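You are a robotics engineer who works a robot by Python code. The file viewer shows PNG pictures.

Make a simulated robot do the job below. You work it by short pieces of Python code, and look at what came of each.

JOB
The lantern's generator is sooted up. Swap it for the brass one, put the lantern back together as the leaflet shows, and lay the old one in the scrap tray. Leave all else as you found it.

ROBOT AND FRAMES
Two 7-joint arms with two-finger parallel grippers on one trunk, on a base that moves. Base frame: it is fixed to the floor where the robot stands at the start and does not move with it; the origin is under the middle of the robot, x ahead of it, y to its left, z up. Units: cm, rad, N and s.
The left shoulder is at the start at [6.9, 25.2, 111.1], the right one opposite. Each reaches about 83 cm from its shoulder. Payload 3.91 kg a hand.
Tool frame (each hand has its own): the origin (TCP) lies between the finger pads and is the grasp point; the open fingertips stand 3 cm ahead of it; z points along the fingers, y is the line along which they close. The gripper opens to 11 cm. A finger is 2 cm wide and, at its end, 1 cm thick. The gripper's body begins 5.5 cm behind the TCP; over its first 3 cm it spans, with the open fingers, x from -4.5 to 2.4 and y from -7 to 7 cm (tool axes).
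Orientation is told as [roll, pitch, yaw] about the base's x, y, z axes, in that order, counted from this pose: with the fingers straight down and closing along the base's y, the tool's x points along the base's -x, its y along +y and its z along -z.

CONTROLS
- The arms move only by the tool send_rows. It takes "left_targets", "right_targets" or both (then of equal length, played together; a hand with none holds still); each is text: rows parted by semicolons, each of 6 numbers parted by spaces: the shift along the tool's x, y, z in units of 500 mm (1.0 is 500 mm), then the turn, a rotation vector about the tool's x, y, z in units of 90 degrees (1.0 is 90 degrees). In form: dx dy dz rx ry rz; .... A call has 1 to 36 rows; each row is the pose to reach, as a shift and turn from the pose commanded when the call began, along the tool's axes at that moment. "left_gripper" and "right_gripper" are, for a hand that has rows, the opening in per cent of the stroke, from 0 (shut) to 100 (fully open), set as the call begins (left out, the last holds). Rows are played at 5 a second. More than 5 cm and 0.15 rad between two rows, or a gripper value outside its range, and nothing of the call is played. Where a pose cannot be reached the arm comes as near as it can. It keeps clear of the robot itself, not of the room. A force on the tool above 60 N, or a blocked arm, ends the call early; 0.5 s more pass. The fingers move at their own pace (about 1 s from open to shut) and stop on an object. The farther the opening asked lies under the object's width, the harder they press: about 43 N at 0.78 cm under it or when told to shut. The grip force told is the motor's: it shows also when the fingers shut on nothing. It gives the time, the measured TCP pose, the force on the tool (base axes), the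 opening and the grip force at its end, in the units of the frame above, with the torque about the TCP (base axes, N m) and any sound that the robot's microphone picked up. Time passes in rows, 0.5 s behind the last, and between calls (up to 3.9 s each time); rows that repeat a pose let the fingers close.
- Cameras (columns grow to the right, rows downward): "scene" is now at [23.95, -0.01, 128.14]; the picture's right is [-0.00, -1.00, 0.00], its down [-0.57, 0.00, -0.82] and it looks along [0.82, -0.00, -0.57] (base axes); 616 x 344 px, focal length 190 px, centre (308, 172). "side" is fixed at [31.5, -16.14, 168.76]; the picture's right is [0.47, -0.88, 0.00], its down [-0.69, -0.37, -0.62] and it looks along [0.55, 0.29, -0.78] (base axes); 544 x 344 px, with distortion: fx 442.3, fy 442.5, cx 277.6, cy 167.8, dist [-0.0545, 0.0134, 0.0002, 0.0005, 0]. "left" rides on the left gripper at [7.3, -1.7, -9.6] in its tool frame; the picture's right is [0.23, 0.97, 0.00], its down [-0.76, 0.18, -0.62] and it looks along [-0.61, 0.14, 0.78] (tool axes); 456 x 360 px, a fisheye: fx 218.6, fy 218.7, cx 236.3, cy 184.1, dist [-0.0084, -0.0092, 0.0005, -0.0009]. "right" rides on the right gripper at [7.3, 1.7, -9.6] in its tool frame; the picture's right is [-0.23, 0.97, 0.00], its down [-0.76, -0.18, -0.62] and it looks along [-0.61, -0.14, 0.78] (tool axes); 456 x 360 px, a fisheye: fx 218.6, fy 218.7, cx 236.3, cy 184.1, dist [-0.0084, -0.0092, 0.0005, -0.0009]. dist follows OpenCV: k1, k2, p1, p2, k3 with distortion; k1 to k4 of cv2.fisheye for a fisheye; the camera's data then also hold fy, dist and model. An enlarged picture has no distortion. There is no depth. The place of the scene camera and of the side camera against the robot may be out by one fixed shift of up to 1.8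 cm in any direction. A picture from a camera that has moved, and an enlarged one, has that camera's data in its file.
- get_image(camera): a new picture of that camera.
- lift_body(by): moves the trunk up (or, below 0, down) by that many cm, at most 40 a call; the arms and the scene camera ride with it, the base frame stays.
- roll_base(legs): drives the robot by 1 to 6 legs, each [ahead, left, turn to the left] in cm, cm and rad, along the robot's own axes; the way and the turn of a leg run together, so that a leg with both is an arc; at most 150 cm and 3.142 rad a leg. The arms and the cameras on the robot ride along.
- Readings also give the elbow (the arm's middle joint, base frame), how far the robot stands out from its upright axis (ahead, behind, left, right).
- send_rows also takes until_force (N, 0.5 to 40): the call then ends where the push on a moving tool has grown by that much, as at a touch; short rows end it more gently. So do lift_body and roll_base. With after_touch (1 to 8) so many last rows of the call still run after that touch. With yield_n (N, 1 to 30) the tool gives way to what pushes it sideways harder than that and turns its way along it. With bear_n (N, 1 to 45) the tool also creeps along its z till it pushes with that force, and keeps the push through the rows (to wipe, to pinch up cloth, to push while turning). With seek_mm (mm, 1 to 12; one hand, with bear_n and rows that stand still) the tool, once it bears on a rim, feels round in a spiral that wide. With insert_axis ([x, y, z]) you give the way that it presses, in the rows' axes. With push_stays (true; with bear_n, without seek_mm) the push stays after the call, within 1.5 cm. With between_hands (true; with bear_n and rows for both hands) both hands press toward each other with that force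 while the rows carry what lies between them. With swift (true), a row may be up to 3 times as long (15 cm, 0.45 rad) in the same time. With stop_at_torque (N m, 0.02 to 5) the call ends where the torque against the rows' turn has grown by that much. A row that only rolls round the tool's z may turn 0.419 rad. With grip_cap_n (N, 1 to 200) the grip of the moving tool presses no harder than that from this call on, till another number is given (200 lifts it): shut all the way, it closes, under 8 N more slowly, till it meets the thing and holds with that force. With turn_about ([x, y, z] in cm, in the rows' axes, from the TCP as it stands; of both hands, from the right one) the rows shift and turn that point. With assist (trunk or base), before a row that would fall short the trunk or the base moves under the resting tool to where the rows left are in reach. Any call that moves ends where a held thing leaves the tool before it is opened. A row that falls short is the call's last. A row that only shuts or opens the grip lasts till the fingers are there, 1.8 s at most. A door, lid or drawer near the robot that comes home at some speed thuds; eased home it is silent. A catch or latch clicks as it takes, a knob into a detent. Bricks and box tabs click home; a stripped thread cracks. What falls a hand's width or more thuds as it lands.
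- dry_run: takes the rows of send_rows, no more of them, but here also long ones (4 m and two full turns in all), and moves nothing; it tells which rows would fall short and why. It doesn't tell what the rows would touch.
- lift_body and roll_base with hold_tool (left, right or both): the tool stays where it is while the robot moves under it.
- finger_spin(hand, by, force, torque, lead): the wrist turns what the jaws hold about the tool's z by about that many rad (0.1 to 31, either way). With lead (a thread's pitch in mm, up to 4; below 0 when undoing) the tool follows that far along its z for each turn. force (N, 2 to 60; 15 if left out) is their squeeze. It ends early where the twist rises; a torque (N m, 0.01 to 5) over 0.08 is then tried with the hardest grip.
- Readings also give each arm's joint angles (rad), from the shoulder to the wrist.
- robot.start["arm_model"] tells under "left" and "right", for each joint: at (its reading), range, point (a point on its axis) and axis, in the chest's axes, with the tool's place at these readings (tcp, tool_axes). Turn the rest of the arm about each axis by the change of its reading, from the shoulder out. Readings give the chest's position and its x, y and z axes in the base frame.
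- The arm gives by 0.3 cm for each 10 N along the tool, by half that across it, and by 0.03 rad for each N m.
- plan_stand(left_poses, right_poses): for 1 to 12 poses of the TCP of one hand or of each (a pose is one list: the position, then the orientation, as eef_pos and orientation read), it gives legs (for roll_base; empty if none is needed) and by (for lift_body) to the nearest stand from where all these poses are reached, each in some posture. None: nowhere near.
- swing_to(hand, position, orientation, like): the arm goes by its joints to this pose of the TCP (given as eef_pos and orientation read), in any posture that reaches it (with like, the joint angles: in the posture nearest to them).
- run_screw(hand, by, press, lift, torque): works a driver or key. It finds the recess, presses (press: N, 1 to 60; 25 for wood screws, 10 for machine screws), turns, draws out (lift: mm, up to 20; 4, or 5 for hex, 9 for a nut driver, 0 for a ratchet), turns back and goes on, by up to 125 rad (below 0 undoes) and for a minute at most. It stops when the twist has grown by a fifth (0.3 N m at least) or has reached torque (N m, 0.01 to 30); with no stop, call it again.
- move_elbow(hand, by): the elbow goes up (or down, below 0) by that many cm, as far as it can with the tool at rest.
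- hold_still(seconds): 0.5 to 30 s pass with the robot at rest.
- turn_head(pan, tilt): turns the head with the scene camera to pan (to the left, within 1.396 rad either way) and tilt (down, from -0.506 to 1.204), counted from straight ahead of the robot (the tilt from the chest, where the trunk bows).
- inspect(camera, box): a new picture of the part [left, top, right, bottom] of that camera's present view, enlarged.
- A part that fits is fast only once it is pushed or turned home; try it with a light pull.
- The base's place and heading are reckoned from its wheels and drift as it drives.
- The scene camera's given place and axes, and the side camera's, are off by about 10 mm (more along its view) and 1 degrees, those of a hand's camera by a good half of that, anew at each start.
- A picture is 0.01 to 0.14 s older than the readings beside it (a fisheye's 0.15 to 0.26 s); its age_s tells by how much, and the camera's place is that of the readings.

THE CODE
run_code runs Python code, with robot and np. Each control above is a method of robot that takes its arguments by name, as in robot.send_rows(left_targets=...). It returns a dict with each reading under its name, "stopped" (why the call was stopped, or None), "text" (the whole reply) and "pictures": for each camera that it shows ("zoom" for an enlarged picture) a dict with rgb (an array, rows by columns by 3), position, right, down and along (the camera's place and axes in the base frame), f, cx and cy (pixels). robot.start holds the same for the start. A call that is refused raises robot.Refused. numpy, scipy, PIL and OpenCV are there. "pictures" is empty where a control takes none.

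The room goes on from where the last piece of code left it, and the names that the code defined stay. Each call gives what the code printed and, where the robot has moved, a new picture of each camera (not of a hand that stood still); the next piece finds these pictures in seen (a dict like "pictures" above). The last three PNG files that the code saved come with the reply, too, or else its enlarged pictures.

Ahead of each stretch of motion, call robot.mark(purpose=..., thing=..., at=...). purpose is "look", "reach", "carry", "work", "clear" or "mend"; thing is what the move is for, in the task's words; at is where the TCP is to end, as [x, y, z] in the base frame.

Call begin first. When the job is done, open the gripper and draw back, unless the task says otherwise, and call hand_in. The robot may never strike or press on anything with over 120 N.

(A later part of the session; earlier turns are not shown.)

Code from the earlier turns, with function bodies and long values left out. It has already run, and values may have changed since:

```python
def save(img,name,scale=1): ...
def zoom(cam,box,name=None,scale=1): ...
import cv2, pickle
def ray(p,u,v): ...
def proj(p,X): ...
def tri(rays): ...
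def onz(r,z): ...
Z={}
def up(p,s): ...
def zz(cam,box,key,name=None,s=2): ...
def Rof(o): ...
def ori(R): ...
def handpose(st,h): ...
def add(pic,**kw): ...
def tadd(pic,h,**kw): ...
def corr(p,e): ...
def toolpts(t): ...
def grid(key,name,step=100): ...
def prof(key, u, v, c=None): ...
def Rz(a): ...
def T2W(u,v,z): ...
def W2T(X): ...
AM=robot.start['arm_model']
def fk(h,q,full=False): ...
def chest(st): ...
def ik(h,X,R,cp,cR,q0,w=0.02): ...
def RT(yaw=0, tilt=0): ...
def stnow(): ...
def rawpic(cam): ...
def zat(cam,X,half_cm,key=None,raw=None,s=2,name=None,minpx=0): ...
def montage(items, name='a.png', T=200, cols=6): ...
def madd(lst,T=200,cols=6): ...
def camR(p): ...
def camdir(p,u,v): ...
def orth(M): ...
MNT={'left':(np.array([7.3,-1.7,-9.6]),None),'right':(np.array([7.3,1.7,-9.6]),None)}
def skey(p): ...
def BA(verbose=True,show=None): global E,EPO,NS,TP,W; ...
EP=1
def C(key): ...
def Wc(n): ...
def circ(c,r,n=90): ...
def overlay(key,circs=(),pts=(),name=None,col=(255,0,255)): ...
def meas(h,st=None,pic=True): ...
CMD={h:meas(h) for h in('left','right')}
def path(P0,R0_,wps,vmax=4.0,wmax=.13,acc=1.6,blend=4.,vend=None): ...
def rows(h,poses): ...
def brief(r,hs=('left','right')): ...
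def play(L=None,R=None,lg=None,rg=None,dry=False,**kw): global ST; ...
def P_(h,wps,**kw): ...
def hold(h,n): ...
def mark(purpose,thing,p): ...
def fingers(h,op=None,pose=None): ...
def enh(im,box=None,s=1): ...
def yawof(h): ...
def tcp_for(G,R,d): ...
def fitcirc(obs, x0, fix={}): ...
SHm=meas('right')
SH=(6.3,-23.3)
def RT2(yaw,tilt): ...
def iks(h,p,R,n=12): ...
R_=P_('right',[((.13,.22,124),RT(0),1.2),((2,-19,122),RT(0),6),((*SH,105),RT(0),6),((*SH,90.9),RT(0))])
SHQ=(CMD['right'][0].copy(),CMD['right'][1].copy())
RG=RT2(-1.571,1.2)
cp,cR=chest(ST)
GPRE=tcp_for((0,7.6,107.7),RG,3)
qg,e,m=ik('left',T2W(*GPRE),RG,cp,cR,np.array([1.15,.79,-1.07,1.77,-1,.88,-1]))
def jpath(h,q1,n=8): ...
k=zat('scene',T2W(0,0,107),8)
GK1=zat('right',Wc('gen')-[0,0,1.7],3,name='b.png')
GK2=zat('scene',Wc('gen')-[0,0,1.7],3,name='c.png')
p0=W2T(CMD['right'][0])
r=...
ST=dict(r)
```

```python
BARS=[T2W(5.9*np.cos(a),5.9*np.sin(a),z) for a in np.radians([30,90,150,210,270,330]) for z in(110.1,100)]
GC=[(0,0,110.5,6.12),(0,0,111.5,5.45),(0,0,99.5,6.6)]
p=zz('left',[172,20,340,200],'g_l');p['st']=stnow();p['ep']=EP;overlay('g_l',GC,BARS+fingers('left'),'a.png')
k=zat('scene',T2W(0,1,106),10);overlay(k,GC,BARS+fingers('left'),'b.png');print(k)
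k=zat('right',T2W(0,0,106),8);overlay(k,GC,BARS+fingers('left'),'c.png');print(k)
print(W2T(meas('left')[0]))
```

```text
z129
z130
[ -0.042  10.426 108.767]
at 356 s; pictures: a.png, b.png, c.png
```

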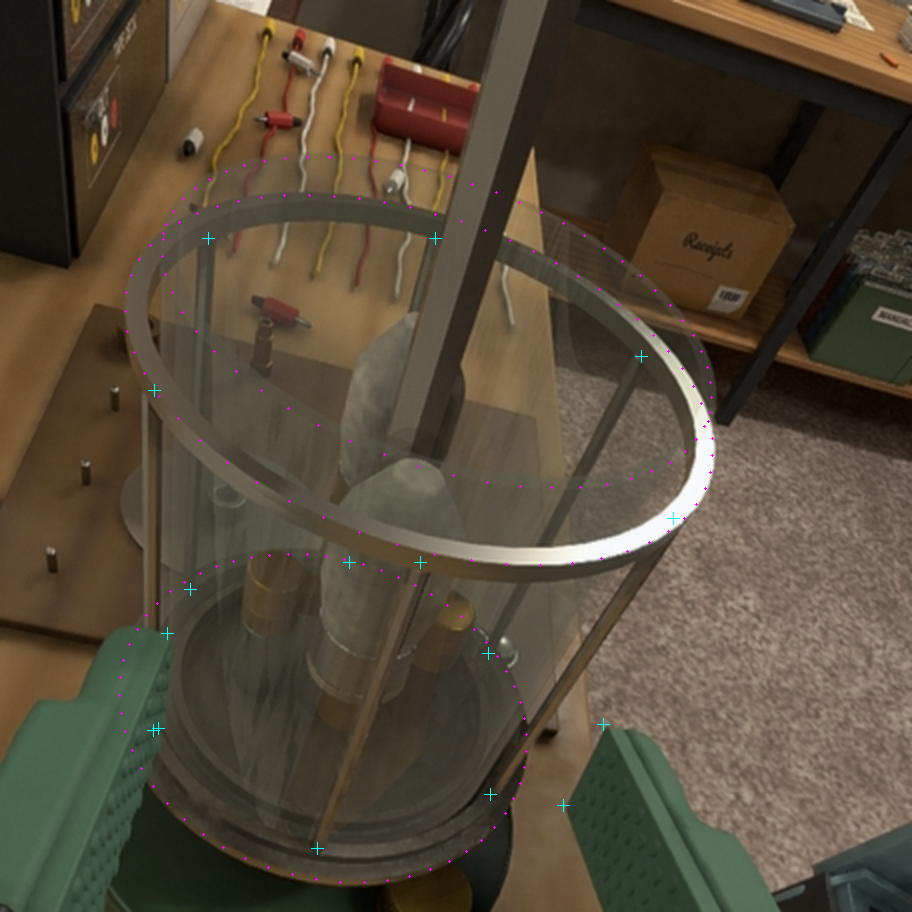

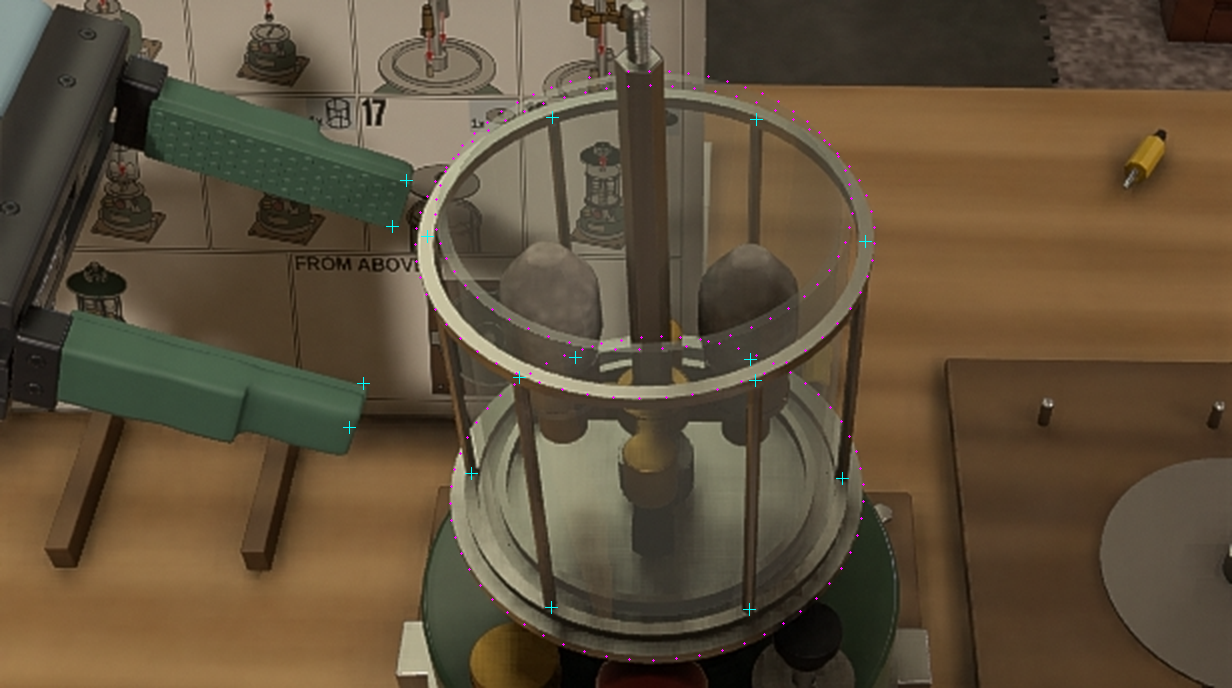

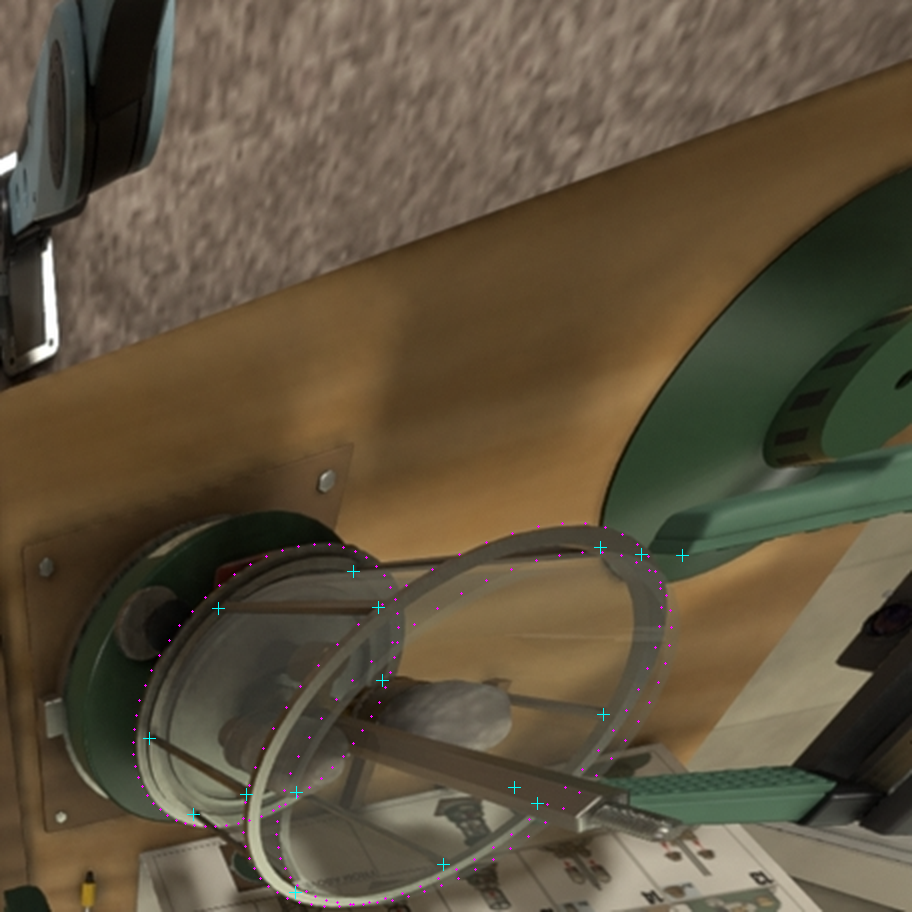

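```python
GG=tcp_for((.06,1.9,107.7),RG,3)
r=play(hold('left',1)+P_('left',[(GG,RG)],vmax=.5,acc=.3),None,lg=100,until_force=4)
p=zz('left',[150,40,370,240],'g_l2');p['st']=stnow();p['ep']=EP;overlay('g_l2',GC,BARS+fingers('left'),'a.png')
k=zat('scene',T2W(0,1,106),10);overlay(k,GC,BARS+fingers('left'),'b.png');print(k)
```

```text
t 359.3 stopped: None
left T [  0.09   4.72 108.83] ori [-0.008  1.2    1.569] err [0.03 0.03 0.04] F [ 0.   0.  -0.2] M [-0.02 -0.01  0.01] open 10.94 grip 0.0 q [1.164, 0.787, -1.11, 1.756, -0.993, 0.848, -1.047]
  > left joints allow a turn about the tool's z of: [2.094, -5.236]
z131
at 359 s; pictures: scene, left, side, a.png, b.png
```

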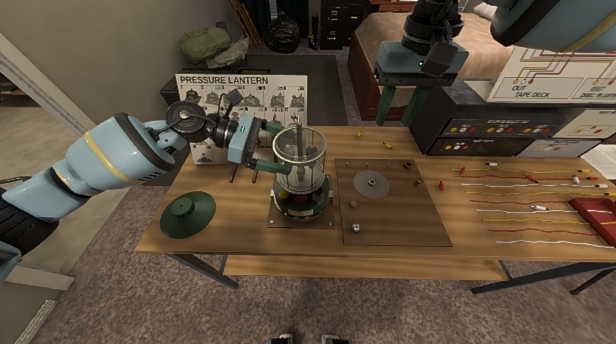

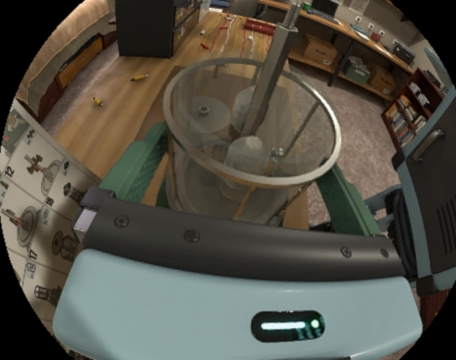

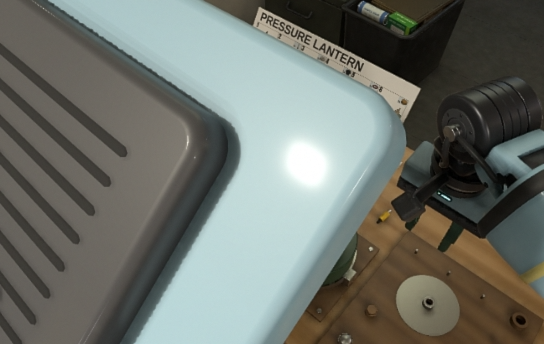

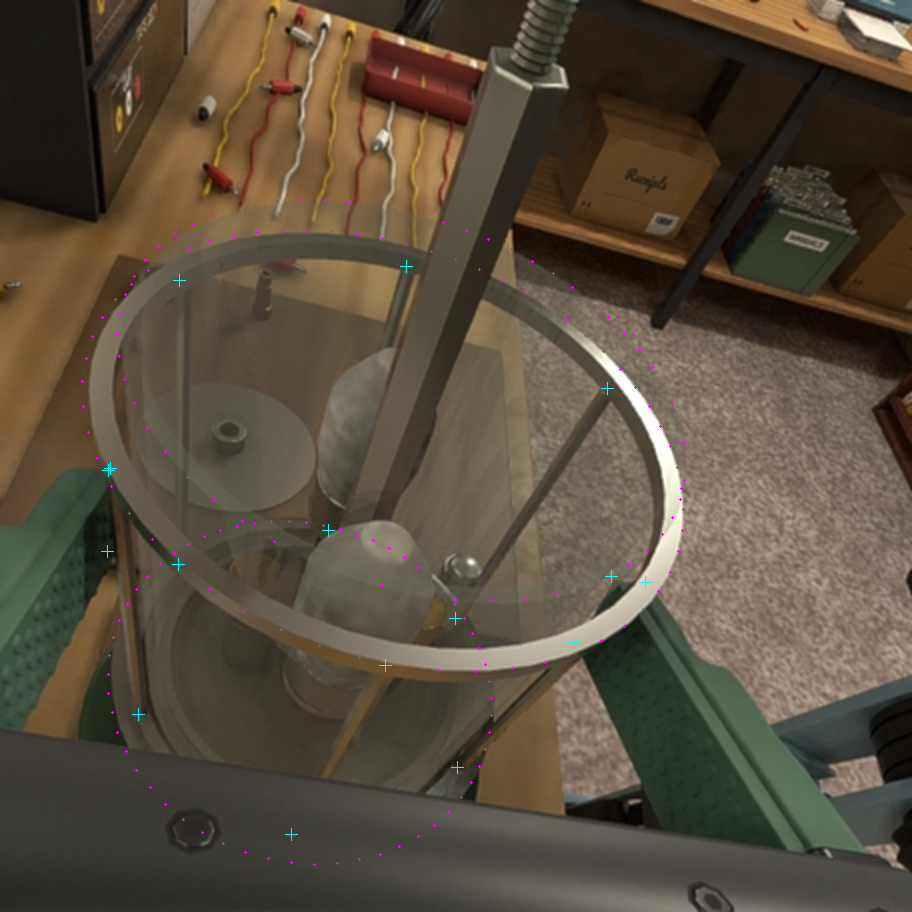

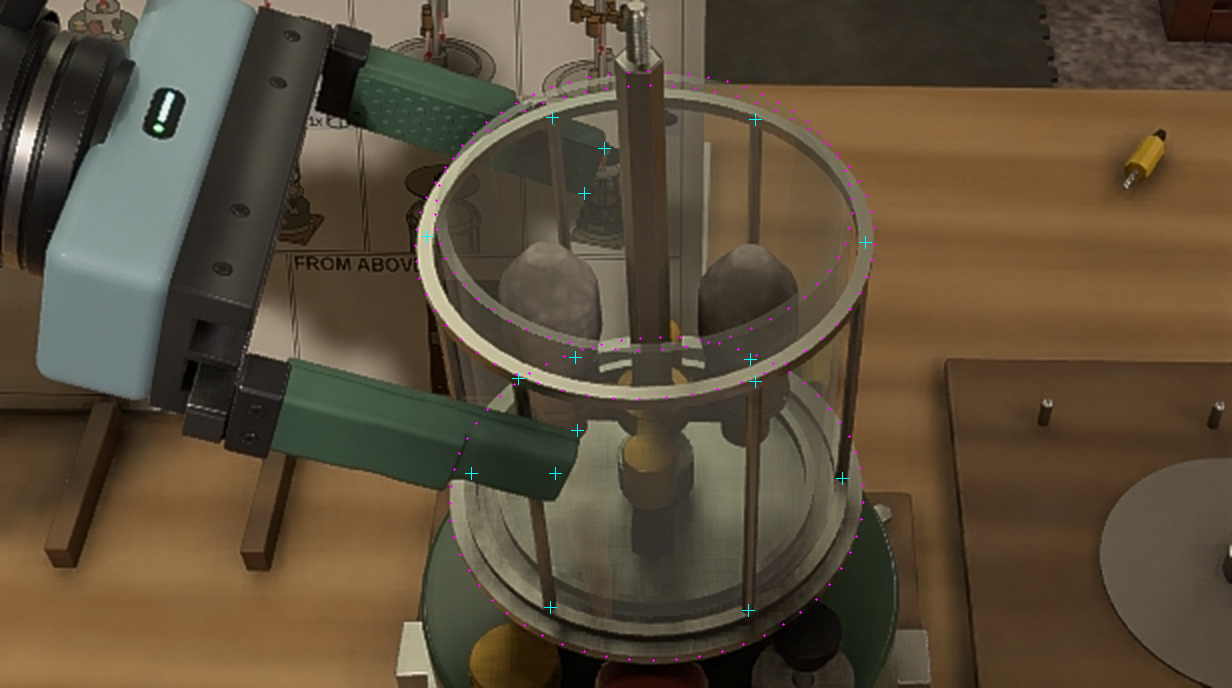

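```python
GG=tcp_for((.06,2.2,107.7),RG,3)
r=play([(T2W(*GG),RG)]*4,None,lg=0,grip_cap_n=20)
GDP=(CMD['left'][0].copy(),CMD['left'][1].copy());GDm=meas('left');print(W2T(GDm[0]))
p=zz('left',[150,40,370,240],'g_l3');p['st']=stnow();p['ep']=EP
GUARD=(-5.5,19)
mark('carry',"lantern's wire guard (park it on the table)",(GUARD[0],GUARD[1]+GG[1],95.5))
r=play(P_('left',[((GG[0],GG[1],GG[2]+2),RG)],vmax=.4,acc=.2),None,until_force=10)
k=zat('scene',T2W(0,1,106),10);overlay(k,GC,[],'b.png');print(k)
```

```text
t 360.2 stopped: None
left T [  0.02   5.01 108.82] ori [-0.008  1.2    1.569] err [-0.04  0.02  0.03] F [-0.4 -0.2  0.8] M [ 0.01 -0.03  0.02] open 10.6 grip 20.7 q [1.161, 0.794, -1.107, 1.756, -0.988, 0.855, -1.052]
  > left joints allow a turn about the tool's z of: [2.094, -5.236]
[  0.044   4.978 108.727]
t 361.9 stopped: None
left T [  0.     4.93 110.86] ori [-0.006  1.198  1.568] err [-0.06 -0.07  0.07] F [-0.3 -0.1 -1.9] M [0.05 0.02 0.  ] open 10.58 grip 21.4 q [1.197, 0.799, -1.098, 1.773, -0.988, 0.866, -1.005]
  > left joints allow a turn about the tool's z of: [2.094, -5.236]
z132
at 362 s; pictures: scene, left, side, b.png
```

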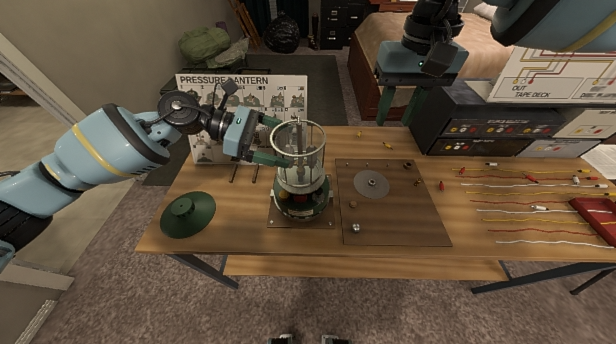

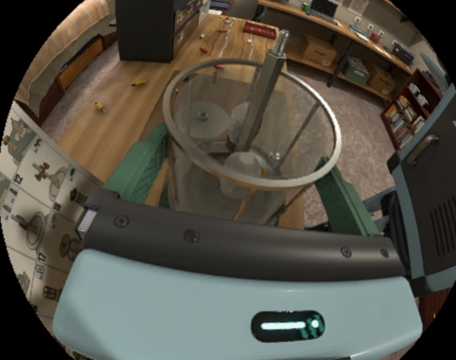

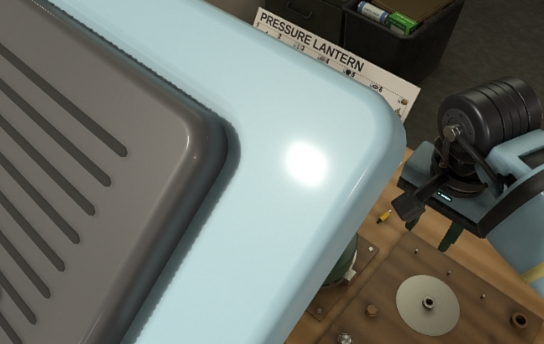

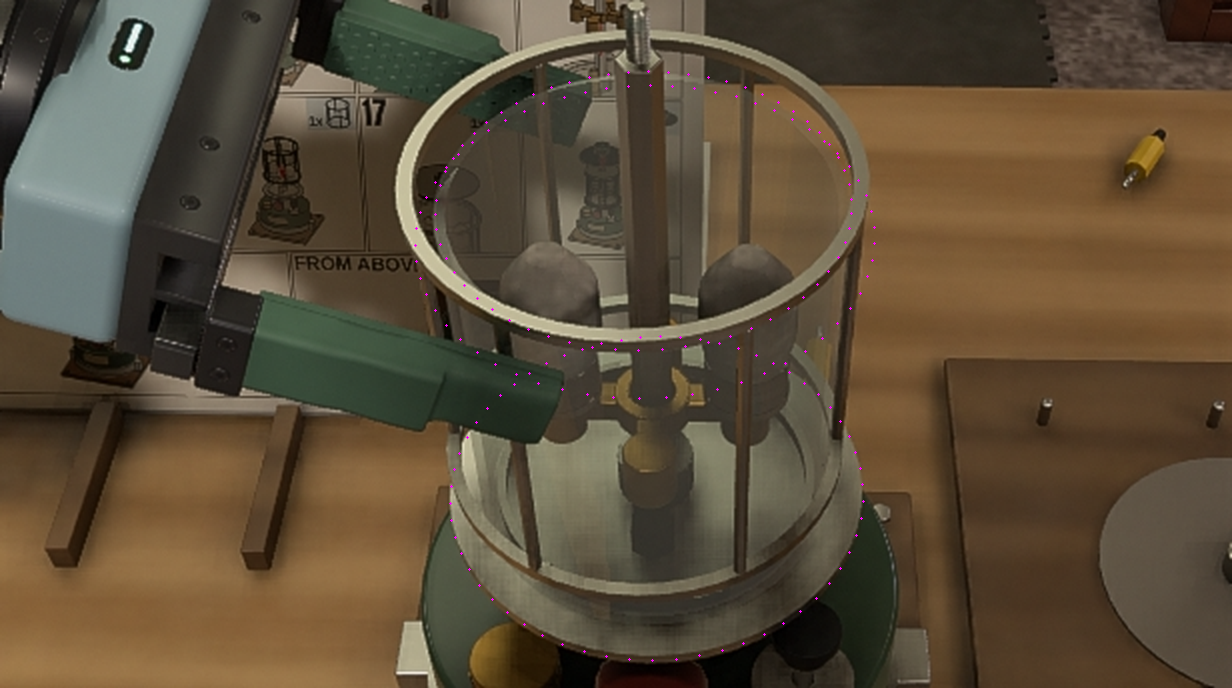

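```python
p=zz('left',[150,40,370,240],'g_l4');p['st']=stnow();p['ep']=EP
print(cv2.phaseCorrelate(*[cv2.cvtColor(Z[k]['rgb'],cv2.COLOR_RGB2GRAY)[560:720,300:680].astype(np.float32) for k in('g_l3','g_l4')]))
r=play(P_('left',[((GG[0],GG[1],GG[2]+12.6),RG)],vmax=.9,acc=.4),None,until_force=6)
if not r['stopped']:
    dz=86.1-99.55
    L_=P_('left',[((GG[0],GG[1],GG[2]+21),RG,1.5),((GUARD[0]+1,GUARD[1]+GG[1]-1,GG[2]+20),RG,5),((GUARD[0],GUARD[1]+GG[1],GG[2]+5),RG,5),((GUARD[0],GUARD[1]+GG[1],GG[2]+dz+.9),RG)],vmax=3.3,acc=1.2)
    play(L_,None,dry=True)
    R_=hold('right',8)+P_('right',[((0,-7,122),RT(0),3),((0,-5.3,117),RT(0))],vmax=2.5,acc=1)
    r=play(L_,R_)
    r=play(P_('left',[((GUARD[0],GUARD[1]+GG[1],GG[2]+dz-.7),RG)],vmax=.3),None,until_force=3.5)
k=zat('scene',T2W(0,-1,110),8);overlay(k,[(0,0,111.5,5.45)],fingers('right'),'a.png');print(k)
k=zat('right',T2W(0,-2,111.5),6);overlay(k,[(0,0,111.5,5.45)],fingers('right'),'b.png');print(k)
```

```text
((0.04587532461468413, -0.05672084233725627), 0.5957758138577144)
t 366.9 stopped: None
left T [  0.09   5.02 121.3 ] ori [-0.006  1.198  1.568] err [ 0.03  0.02 -0.09] F [-0.4 -0.4 -0.9] M [ 0.06  0.   -0.03] open 10.58 grip 20.9 q [1.389, 0.798, -1.042, 1.799, -0.963, 0.951, -0.791]
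  > left joints allow a turn about the tool's z of: [2.269, -4.887]
21 every row is in reach
t 371.5 stopped: None
left T [-5.61 23.98 96.2 ] ori [-0.006  1.198  1.568] err [-0.11 -0.02 -0.04] F [-0.2 -0.  -0.8] M [0.04 0.02 0.01] open 10.58 grip 21.2 q [0.801, 1.127, -1.04, 1.593, -0.639, 1.077, -1.73]
right T [  0.02  -5.37 116.88] ori [-0.001 -0.002  0.001] err [ 0.02 -0.07 -0.12] F [ 0.5  0.9 -0.7] M [ 0.   -0.02  0.01] open 3.91 grip 0.1 q [1.957, 0.248, -1.587, 1.496, -1.342, 1.634, -1.887]
  > left joints allow a turn about the tool's z of: [1.396, -5.236]
  > right joints allow a turn about the tool's z of: [5.411, -1.047]
t 373.3 stopped: stopped in row 6 (left hand): the force on the tool changed by as much as was asked; the commanded pose now lies on the row's line, as far along as the tool got
left T [-5.65 24.04 94.97] ori [-0.007  1.198  1.567] err [-0.15  0.05  0.33] F [ 0.8 -0.7  0.6] M [-0.01 -0.02 -0.03] open 10.58 grip 20.5 q [0.785, 1.11, -1.04, 1.566, -0.642, 1.082, -1.752]
  > left joints allow a turn about the tool's z of: [1.396, -5.411]
  > stopped in row 6 (left hand): the force on the tool changed by as much as was asked; the commanded pose now lies on the row's line, as far along as the tool got
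z133
z134
at 373 s; pictures: scene, right, left, side, a.png, b.png
```

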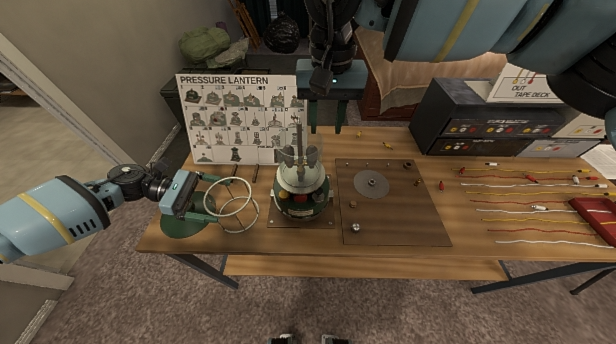

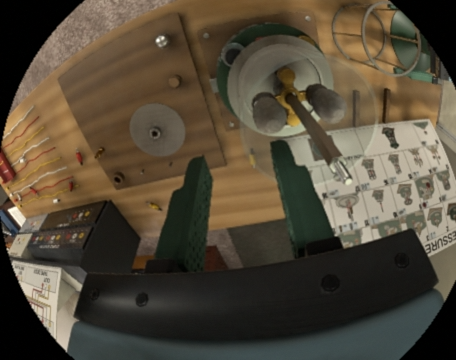

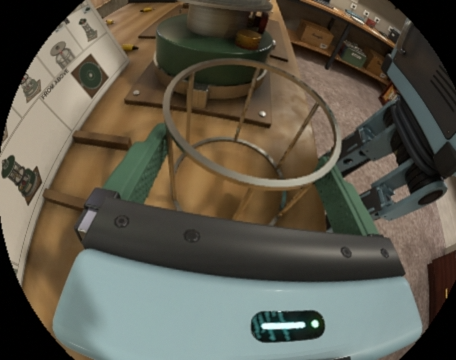

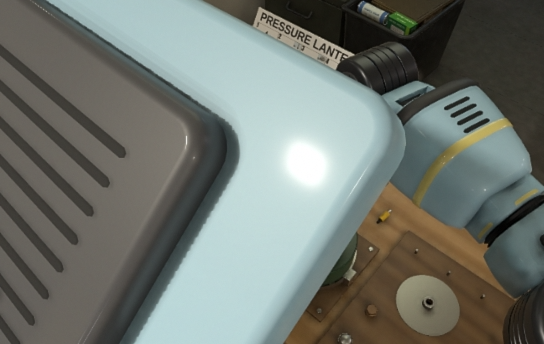

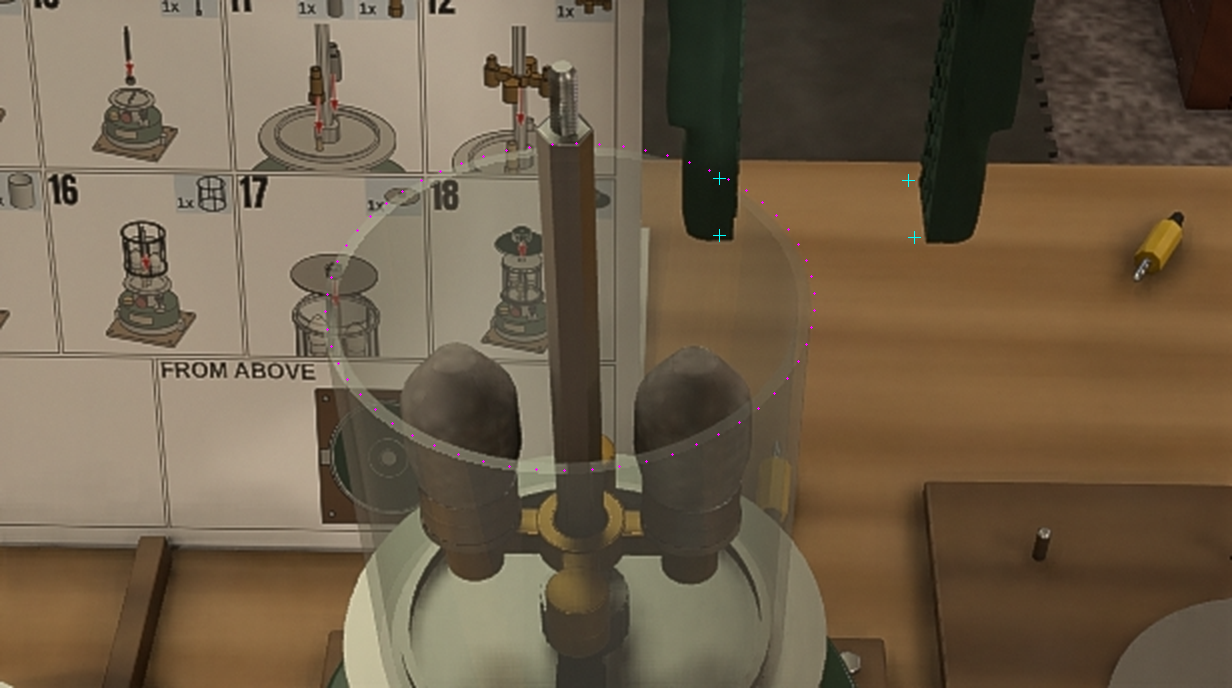

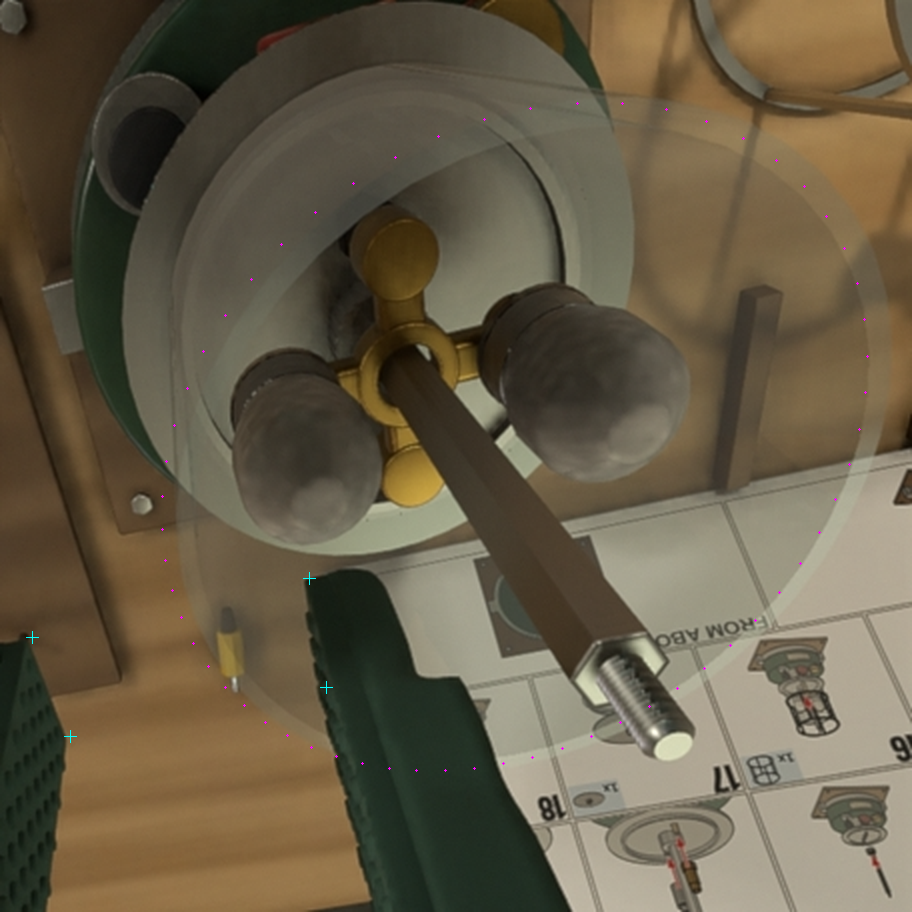

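```python
GDQ=(CMD['left'][0].copy(),CMD['left'][1].copy());print(W2T(GDQ[0]));p0=W2T(GDQ[0])
p=zz('left',[150,40,370,240],'g_l5');p['st']=stnow();p['ep']=EP
print(cv2.phaseCorrelate(*[cv2.cvtColor(Z[k]['rgb'],cv2.COLOR_RGB2GRAY)[620:720,300:600].astype(np.float32) for k in('g_l3','g_l5')]))
CMD['right']=meas('right');print(W2T(CMD['right'][0]))
a=0.8;GLP=np.array([.08-5.28*np.sin(a),.22-5.28*np.cos(a),112.85]);RGL=RT(-a)
mark('reach',"lantern's glass globe",GLP)
L_=[(GDQ[0],RG)]*3+P_('left',[((p0[0],p0[1]+5.5,p0[2]),RG,1.5),((p0[0]-1,p0[1]+7,p0[2]+9),RG)],vmax=2,acc=.8)
R_=P_('right',[((GLP[0],GLP[1],116),RGL,1.5),((GLP[0],GLP[1],114.9),RGL)],vmax=2,acc=.8)
r=play(L_,R_,lg=100,rg=17)
k=zat('scene',T2W(-3,-3,112),4);overlay(k,[(0,0,111.5,5.42)],fingers('right'),'a.png');print(k)
k=zat('right',T2W(-3,-3,111.5),4);overlay(k,[(0,0,111.5,5.42)],fingers('right'),'b.png');print(k)
```

```text
[-5.652 24.04  94.971]
((-0.149352645135707, -0.40787392128371636), 0.35571715469360354)
[  0.005  -5.37  116.96 ]
t 376.1 stopped: None
left T [ -6.51  30.99 104.15] ori [-0.005  1.199  1.564] err [ 0.14 -0.05  0.18] F [-0.6  0.4  0. ] M [ 0.01 -0.01  0.  ] open 11.0 grip 0.0 q [0.834, 1.299, -0.93, 1.604, -0.548, 1.265, -1.686]
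right T [ -3.78  -3.54 114.77] ori [ 0.002 -0.004 -0.796] err [-0.07 -0.08 -0.13] F [-0.6  0.3 -0.2] M [ 0.01 -0.02  0.  ] open 1.92 grip 0.1 q [1.97, 0.236, -1.637, 1.628, -1.325, 1.552, -0.962]
  > left joints allow a turn about the tool's z of: [1.396, -4.887]
  > right joints allow a turn about the tool's z of: [4.363, -1.92]
z135
z136
at 376 s; pictures: scene, right, left, side, a.png, b.png
```

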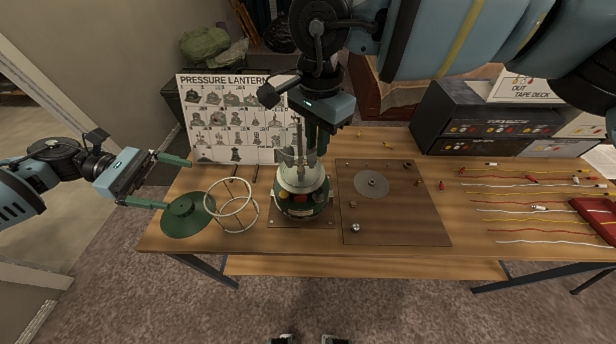

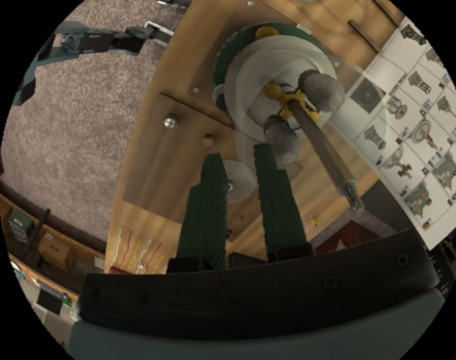

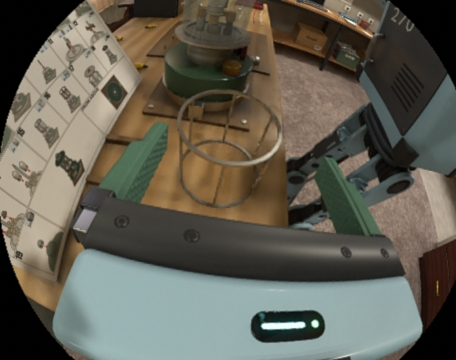

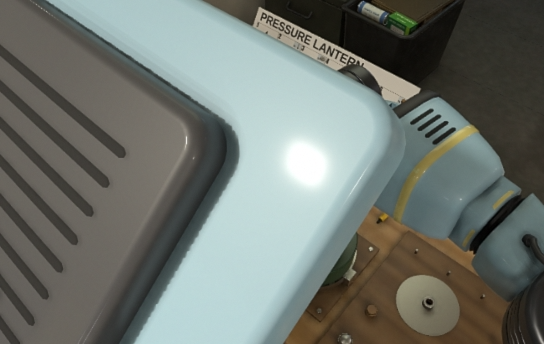

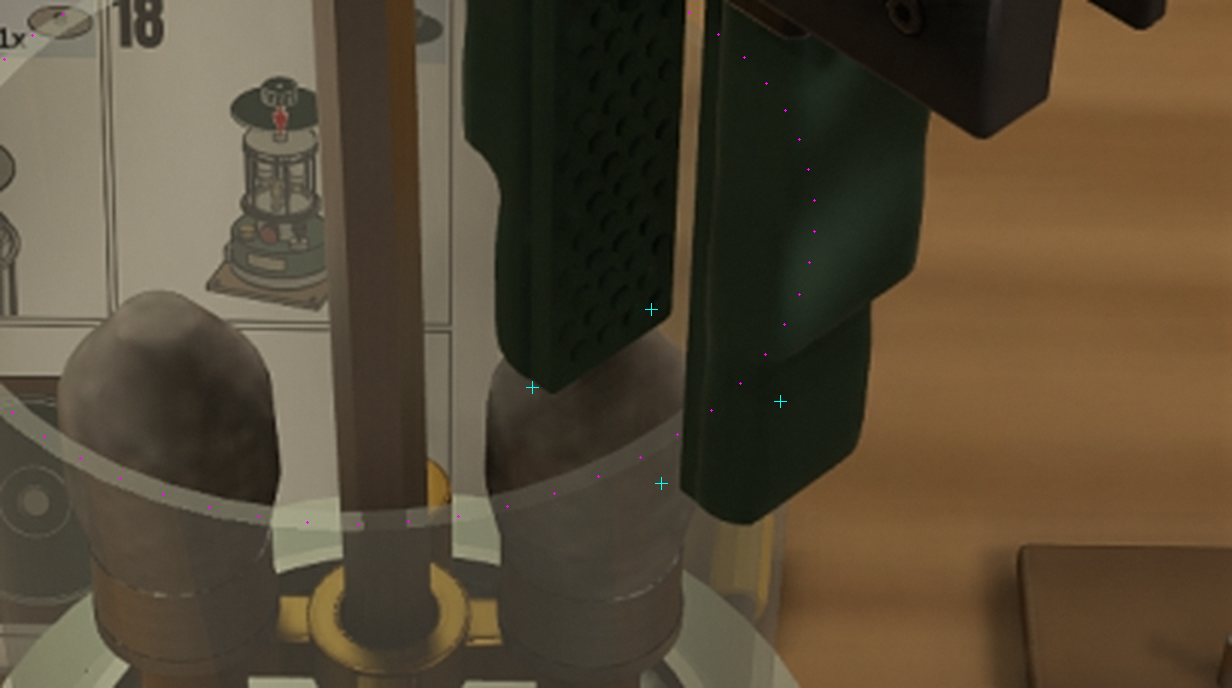

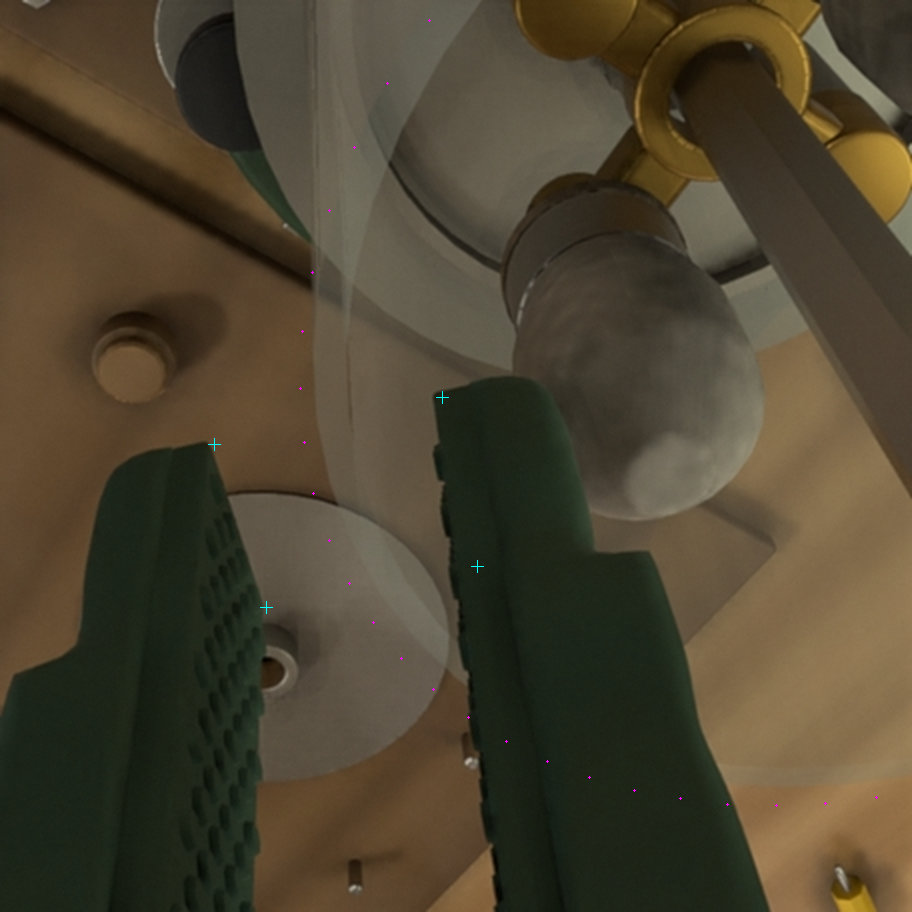

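```python
GLP[2]=112.95
r=play(None,P_('right',[(tuple(GLP),RGL)],vmax=.5,acc=.3),until_force=4)
if not r['stopped']:
    r=play(None,hold('right',4),rg=0,grip_cap_n=40)
    GLm=meas('right');print(W2T(GLm[0]));GLPc=(CMD['right'][0].copy(),CMD['right'][1].copy())
    K1=zat('scene',T2W(0,0,106),9);K2=zat('right',T2W(0,0,106),8)
    GLOBE=(-6.8,-25)
    mark('carry',"lantern's glass globe (park it on the board)",(GLOBE[0]+GLP[0],GLOBE[1]+GLP[1],99.8))
    r=play(None,P_('right',[((GLP[0],GLP[1],GLP[2]+2),RGL)],vmax=.4,acc=.2),until_force=12)
    k=zat('scene',T2W(0,0,106),9);overlay(k,[(0,0,113.5,5.42),(0,0,101.6,5.42)],[],'a.png');print(k)
    k=zat('right',T2W(0,0,106),8);overlay(k,[],[],'b.png');print(k);overlay(K2,[],[],'c.png')
```

```text
t 377.7 stopped: None
right T [ -3.75  -3.57 112.92] ori [ 0.002 -0.004 -0.796] err [-0.05 -0.11 -0.03] F [0.1 0.2 0.3] M [ 0.   -0.02 -0.01] open 1.92 grip 0.1 q [1.957, 0.236, -1.672, 1.642, -1.344, 1.51, -0.955]
  > right joints allow a turn about the tool's z of: [4.363, -1.92]
t 378.9 stopped: None
right T [ -3.77  -3.56 112.91] ori [ 0.002 -0.002 -0.803] err [-0.06 -0.1  -0.04] F [-0.7  0.7  0.7] M [0.   0.03 0.04] open 0.28 grip 42.9 q [1.957, 0.236, -1.674, 1.642, -1.342, 1.51, -0.948]
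  > right joints allow a turn about the tool's z of: [4.363, -1.92]
[ -3.732  -3.485 112.945]
t 380.6 stopped: None
right T [ -3.86  -3.52 114.94] ori [-0.002  0.    -0.804] err [-0.15 -0.06 -0.01] F [-0.4 -0.6 -1.7] M [-0.09  0.08  0.02] open 0.28 grip 43.0 q [1.984, 0.232, -1.648, 1.625, -1.312, 1.545, -0.956]
  > right joints allow a turn about the tool's z of: [4.363, -1.92]
z139
z140
at 381 s; pictures: scene, right, side, a.png, b.png, c.png
```

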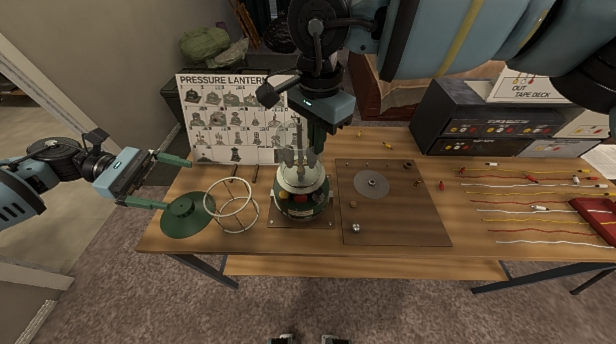

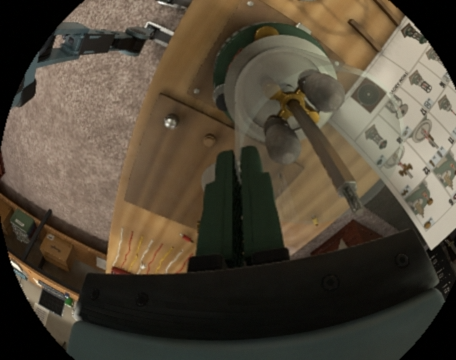

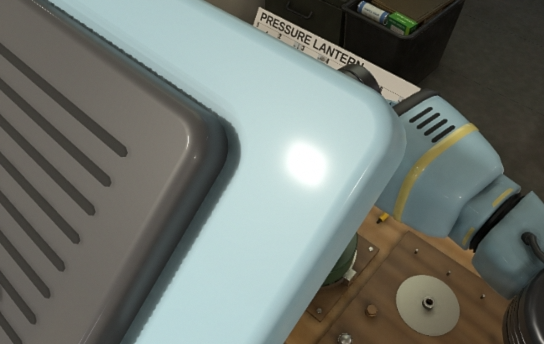

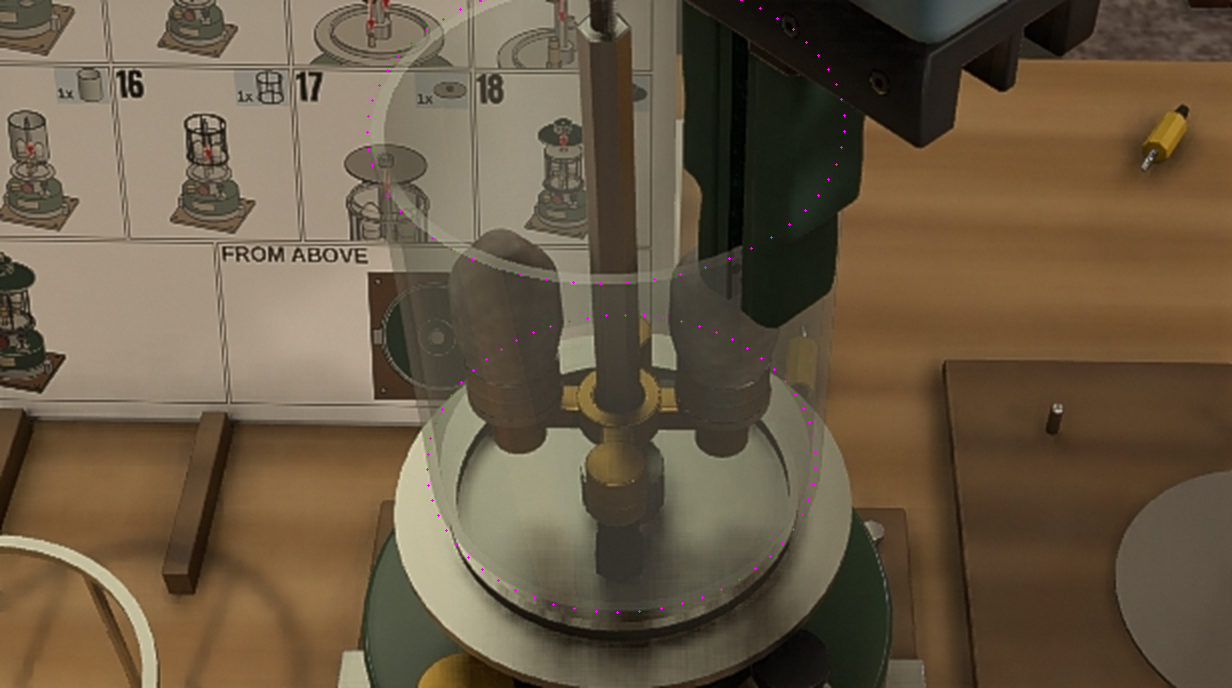

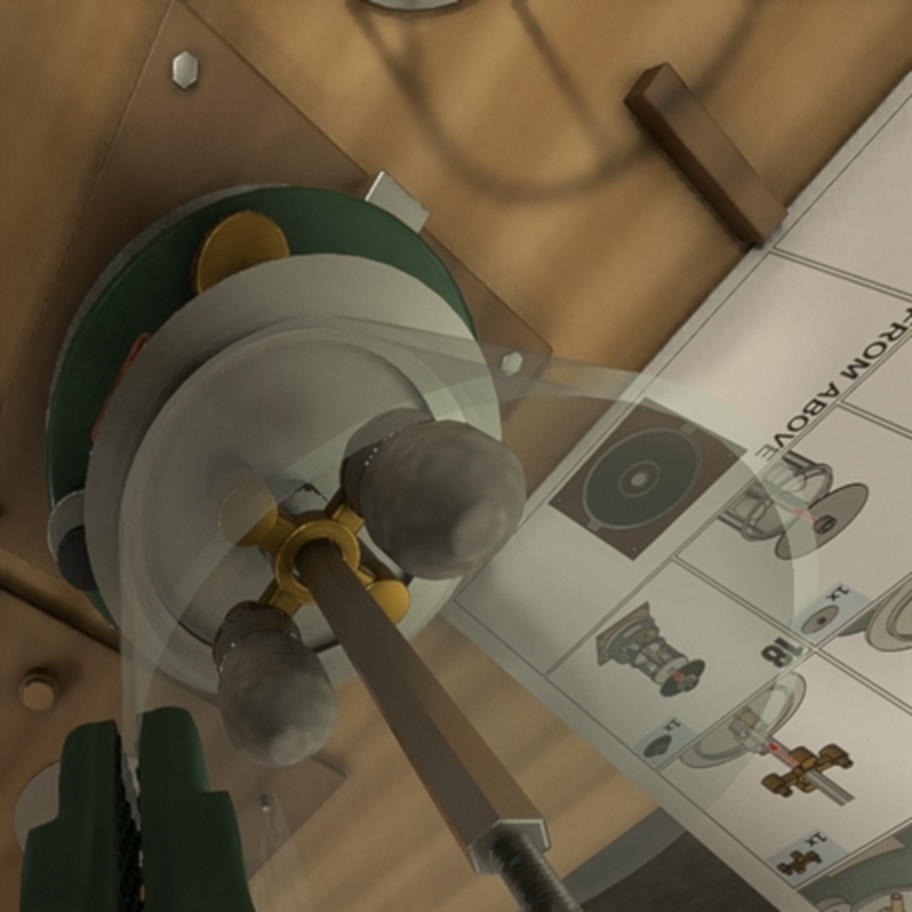

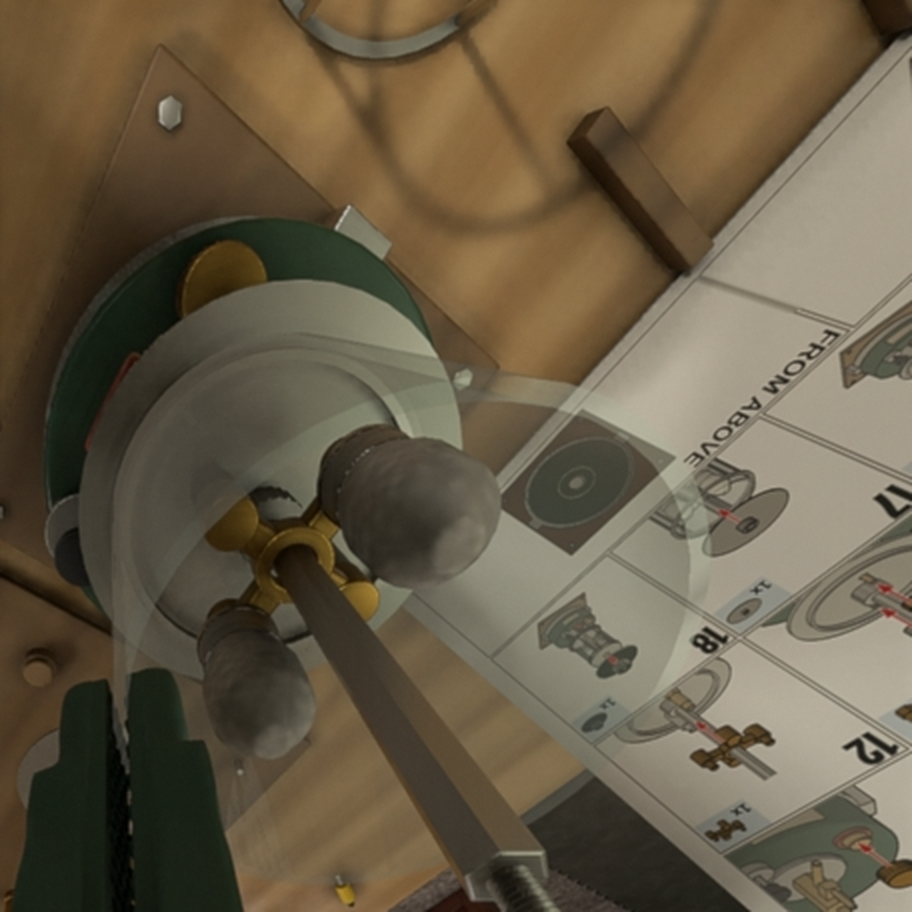

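```python
g=(GLOBE[0]+GLP[0],GLOBE[1]+GLP[1])
r=play(None,P_('right',[((GLP[0],GLP[1],GLP[2]+11),RGL)],vmax=.9,acc=.4),until_force=6)
if not r['stopped']:
    R_=P_('right',[((GLP[0],GLP[1],133.3),RGL,1.2),((g[0]+2,g[1]+6,132),RGL,5),((*g,118),RGL,5),((*g,100.8),RGL)],vmax=3,acc=1.0)
    d=play(None,R_,dry=True)
    if 'every row' in d['text']:
        r=play(None,R_)
        r=play(None,P_('right',[((*g,99.0),RGL)],vmax=.25),until_force=3.5)
KS=zat('scene',T2W(0,0,103),5.5,name='a.png');print(KS)
KL=zat('left',T2W(0,0,104),6,name='b.png');print(KL)
k=zat('right',T2W(*GLOBE,90),8,name='c.png')
```

```text
t 384.9 stopped: None
right T [ -3.58  -3.55 124.12] ori [-0.002  0.    -0.804] err [ 0.12 -0.09  0.17] F [ 0.4  0.3 -1.9] M [-0.09  0.09 -0.02] open 0.28 grip 42.7 q [2.103, 0.208, -1.545, 1.506, -1.199, 1.698, -1.009]
  > right joints allow a turn about the tool's z of: [4.363, -1.92]
24 every row is in reach
t 390.2 stopped: None
right T [-10.52 -28.46 100.75] ori [-0.002  0.    -0.805] err [-0.01 -0.01 -0.05] F [ 0.3 -0.8 -2.4] M [-0.08  0.09  0.02] open 0.27 grip 43.5 q [1.812, 1.012, -1.892, 2.199, -1.667, 1.351, -1.147]
  > right joints allow a turn about the tool's z of: [4.189, -1.745]
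t 391.6 stopped: stopped in row 5 (right hand): the force on the tool changed by as much as was asked; the commanded pose now lies on the row's line, as far along as the tool got
right T [-10.43 -28.52 100.1 ] ori [-0.002  0.    -0.805] err [ 0.07 -0.06  1.1 ] F [ 0.2  0.4 -2.5] M [-0.09  0.08 -0.02] open 0.27 grip 42.8 q [1.798, 1.012, -1.897, 2.196, -1.682, 1.342, -1.147]
  > right joints allow a turn about the tool's z of: [4.189, -1.745]
  > stopped in row 5 (right hand): the force on the tool changed by as much as was asked; the commanded pose now lies on the row's line, as far along as the tool got
z141
z142
at 392 s; pictures: scene, right, side, a.png, b.png, c.png
```

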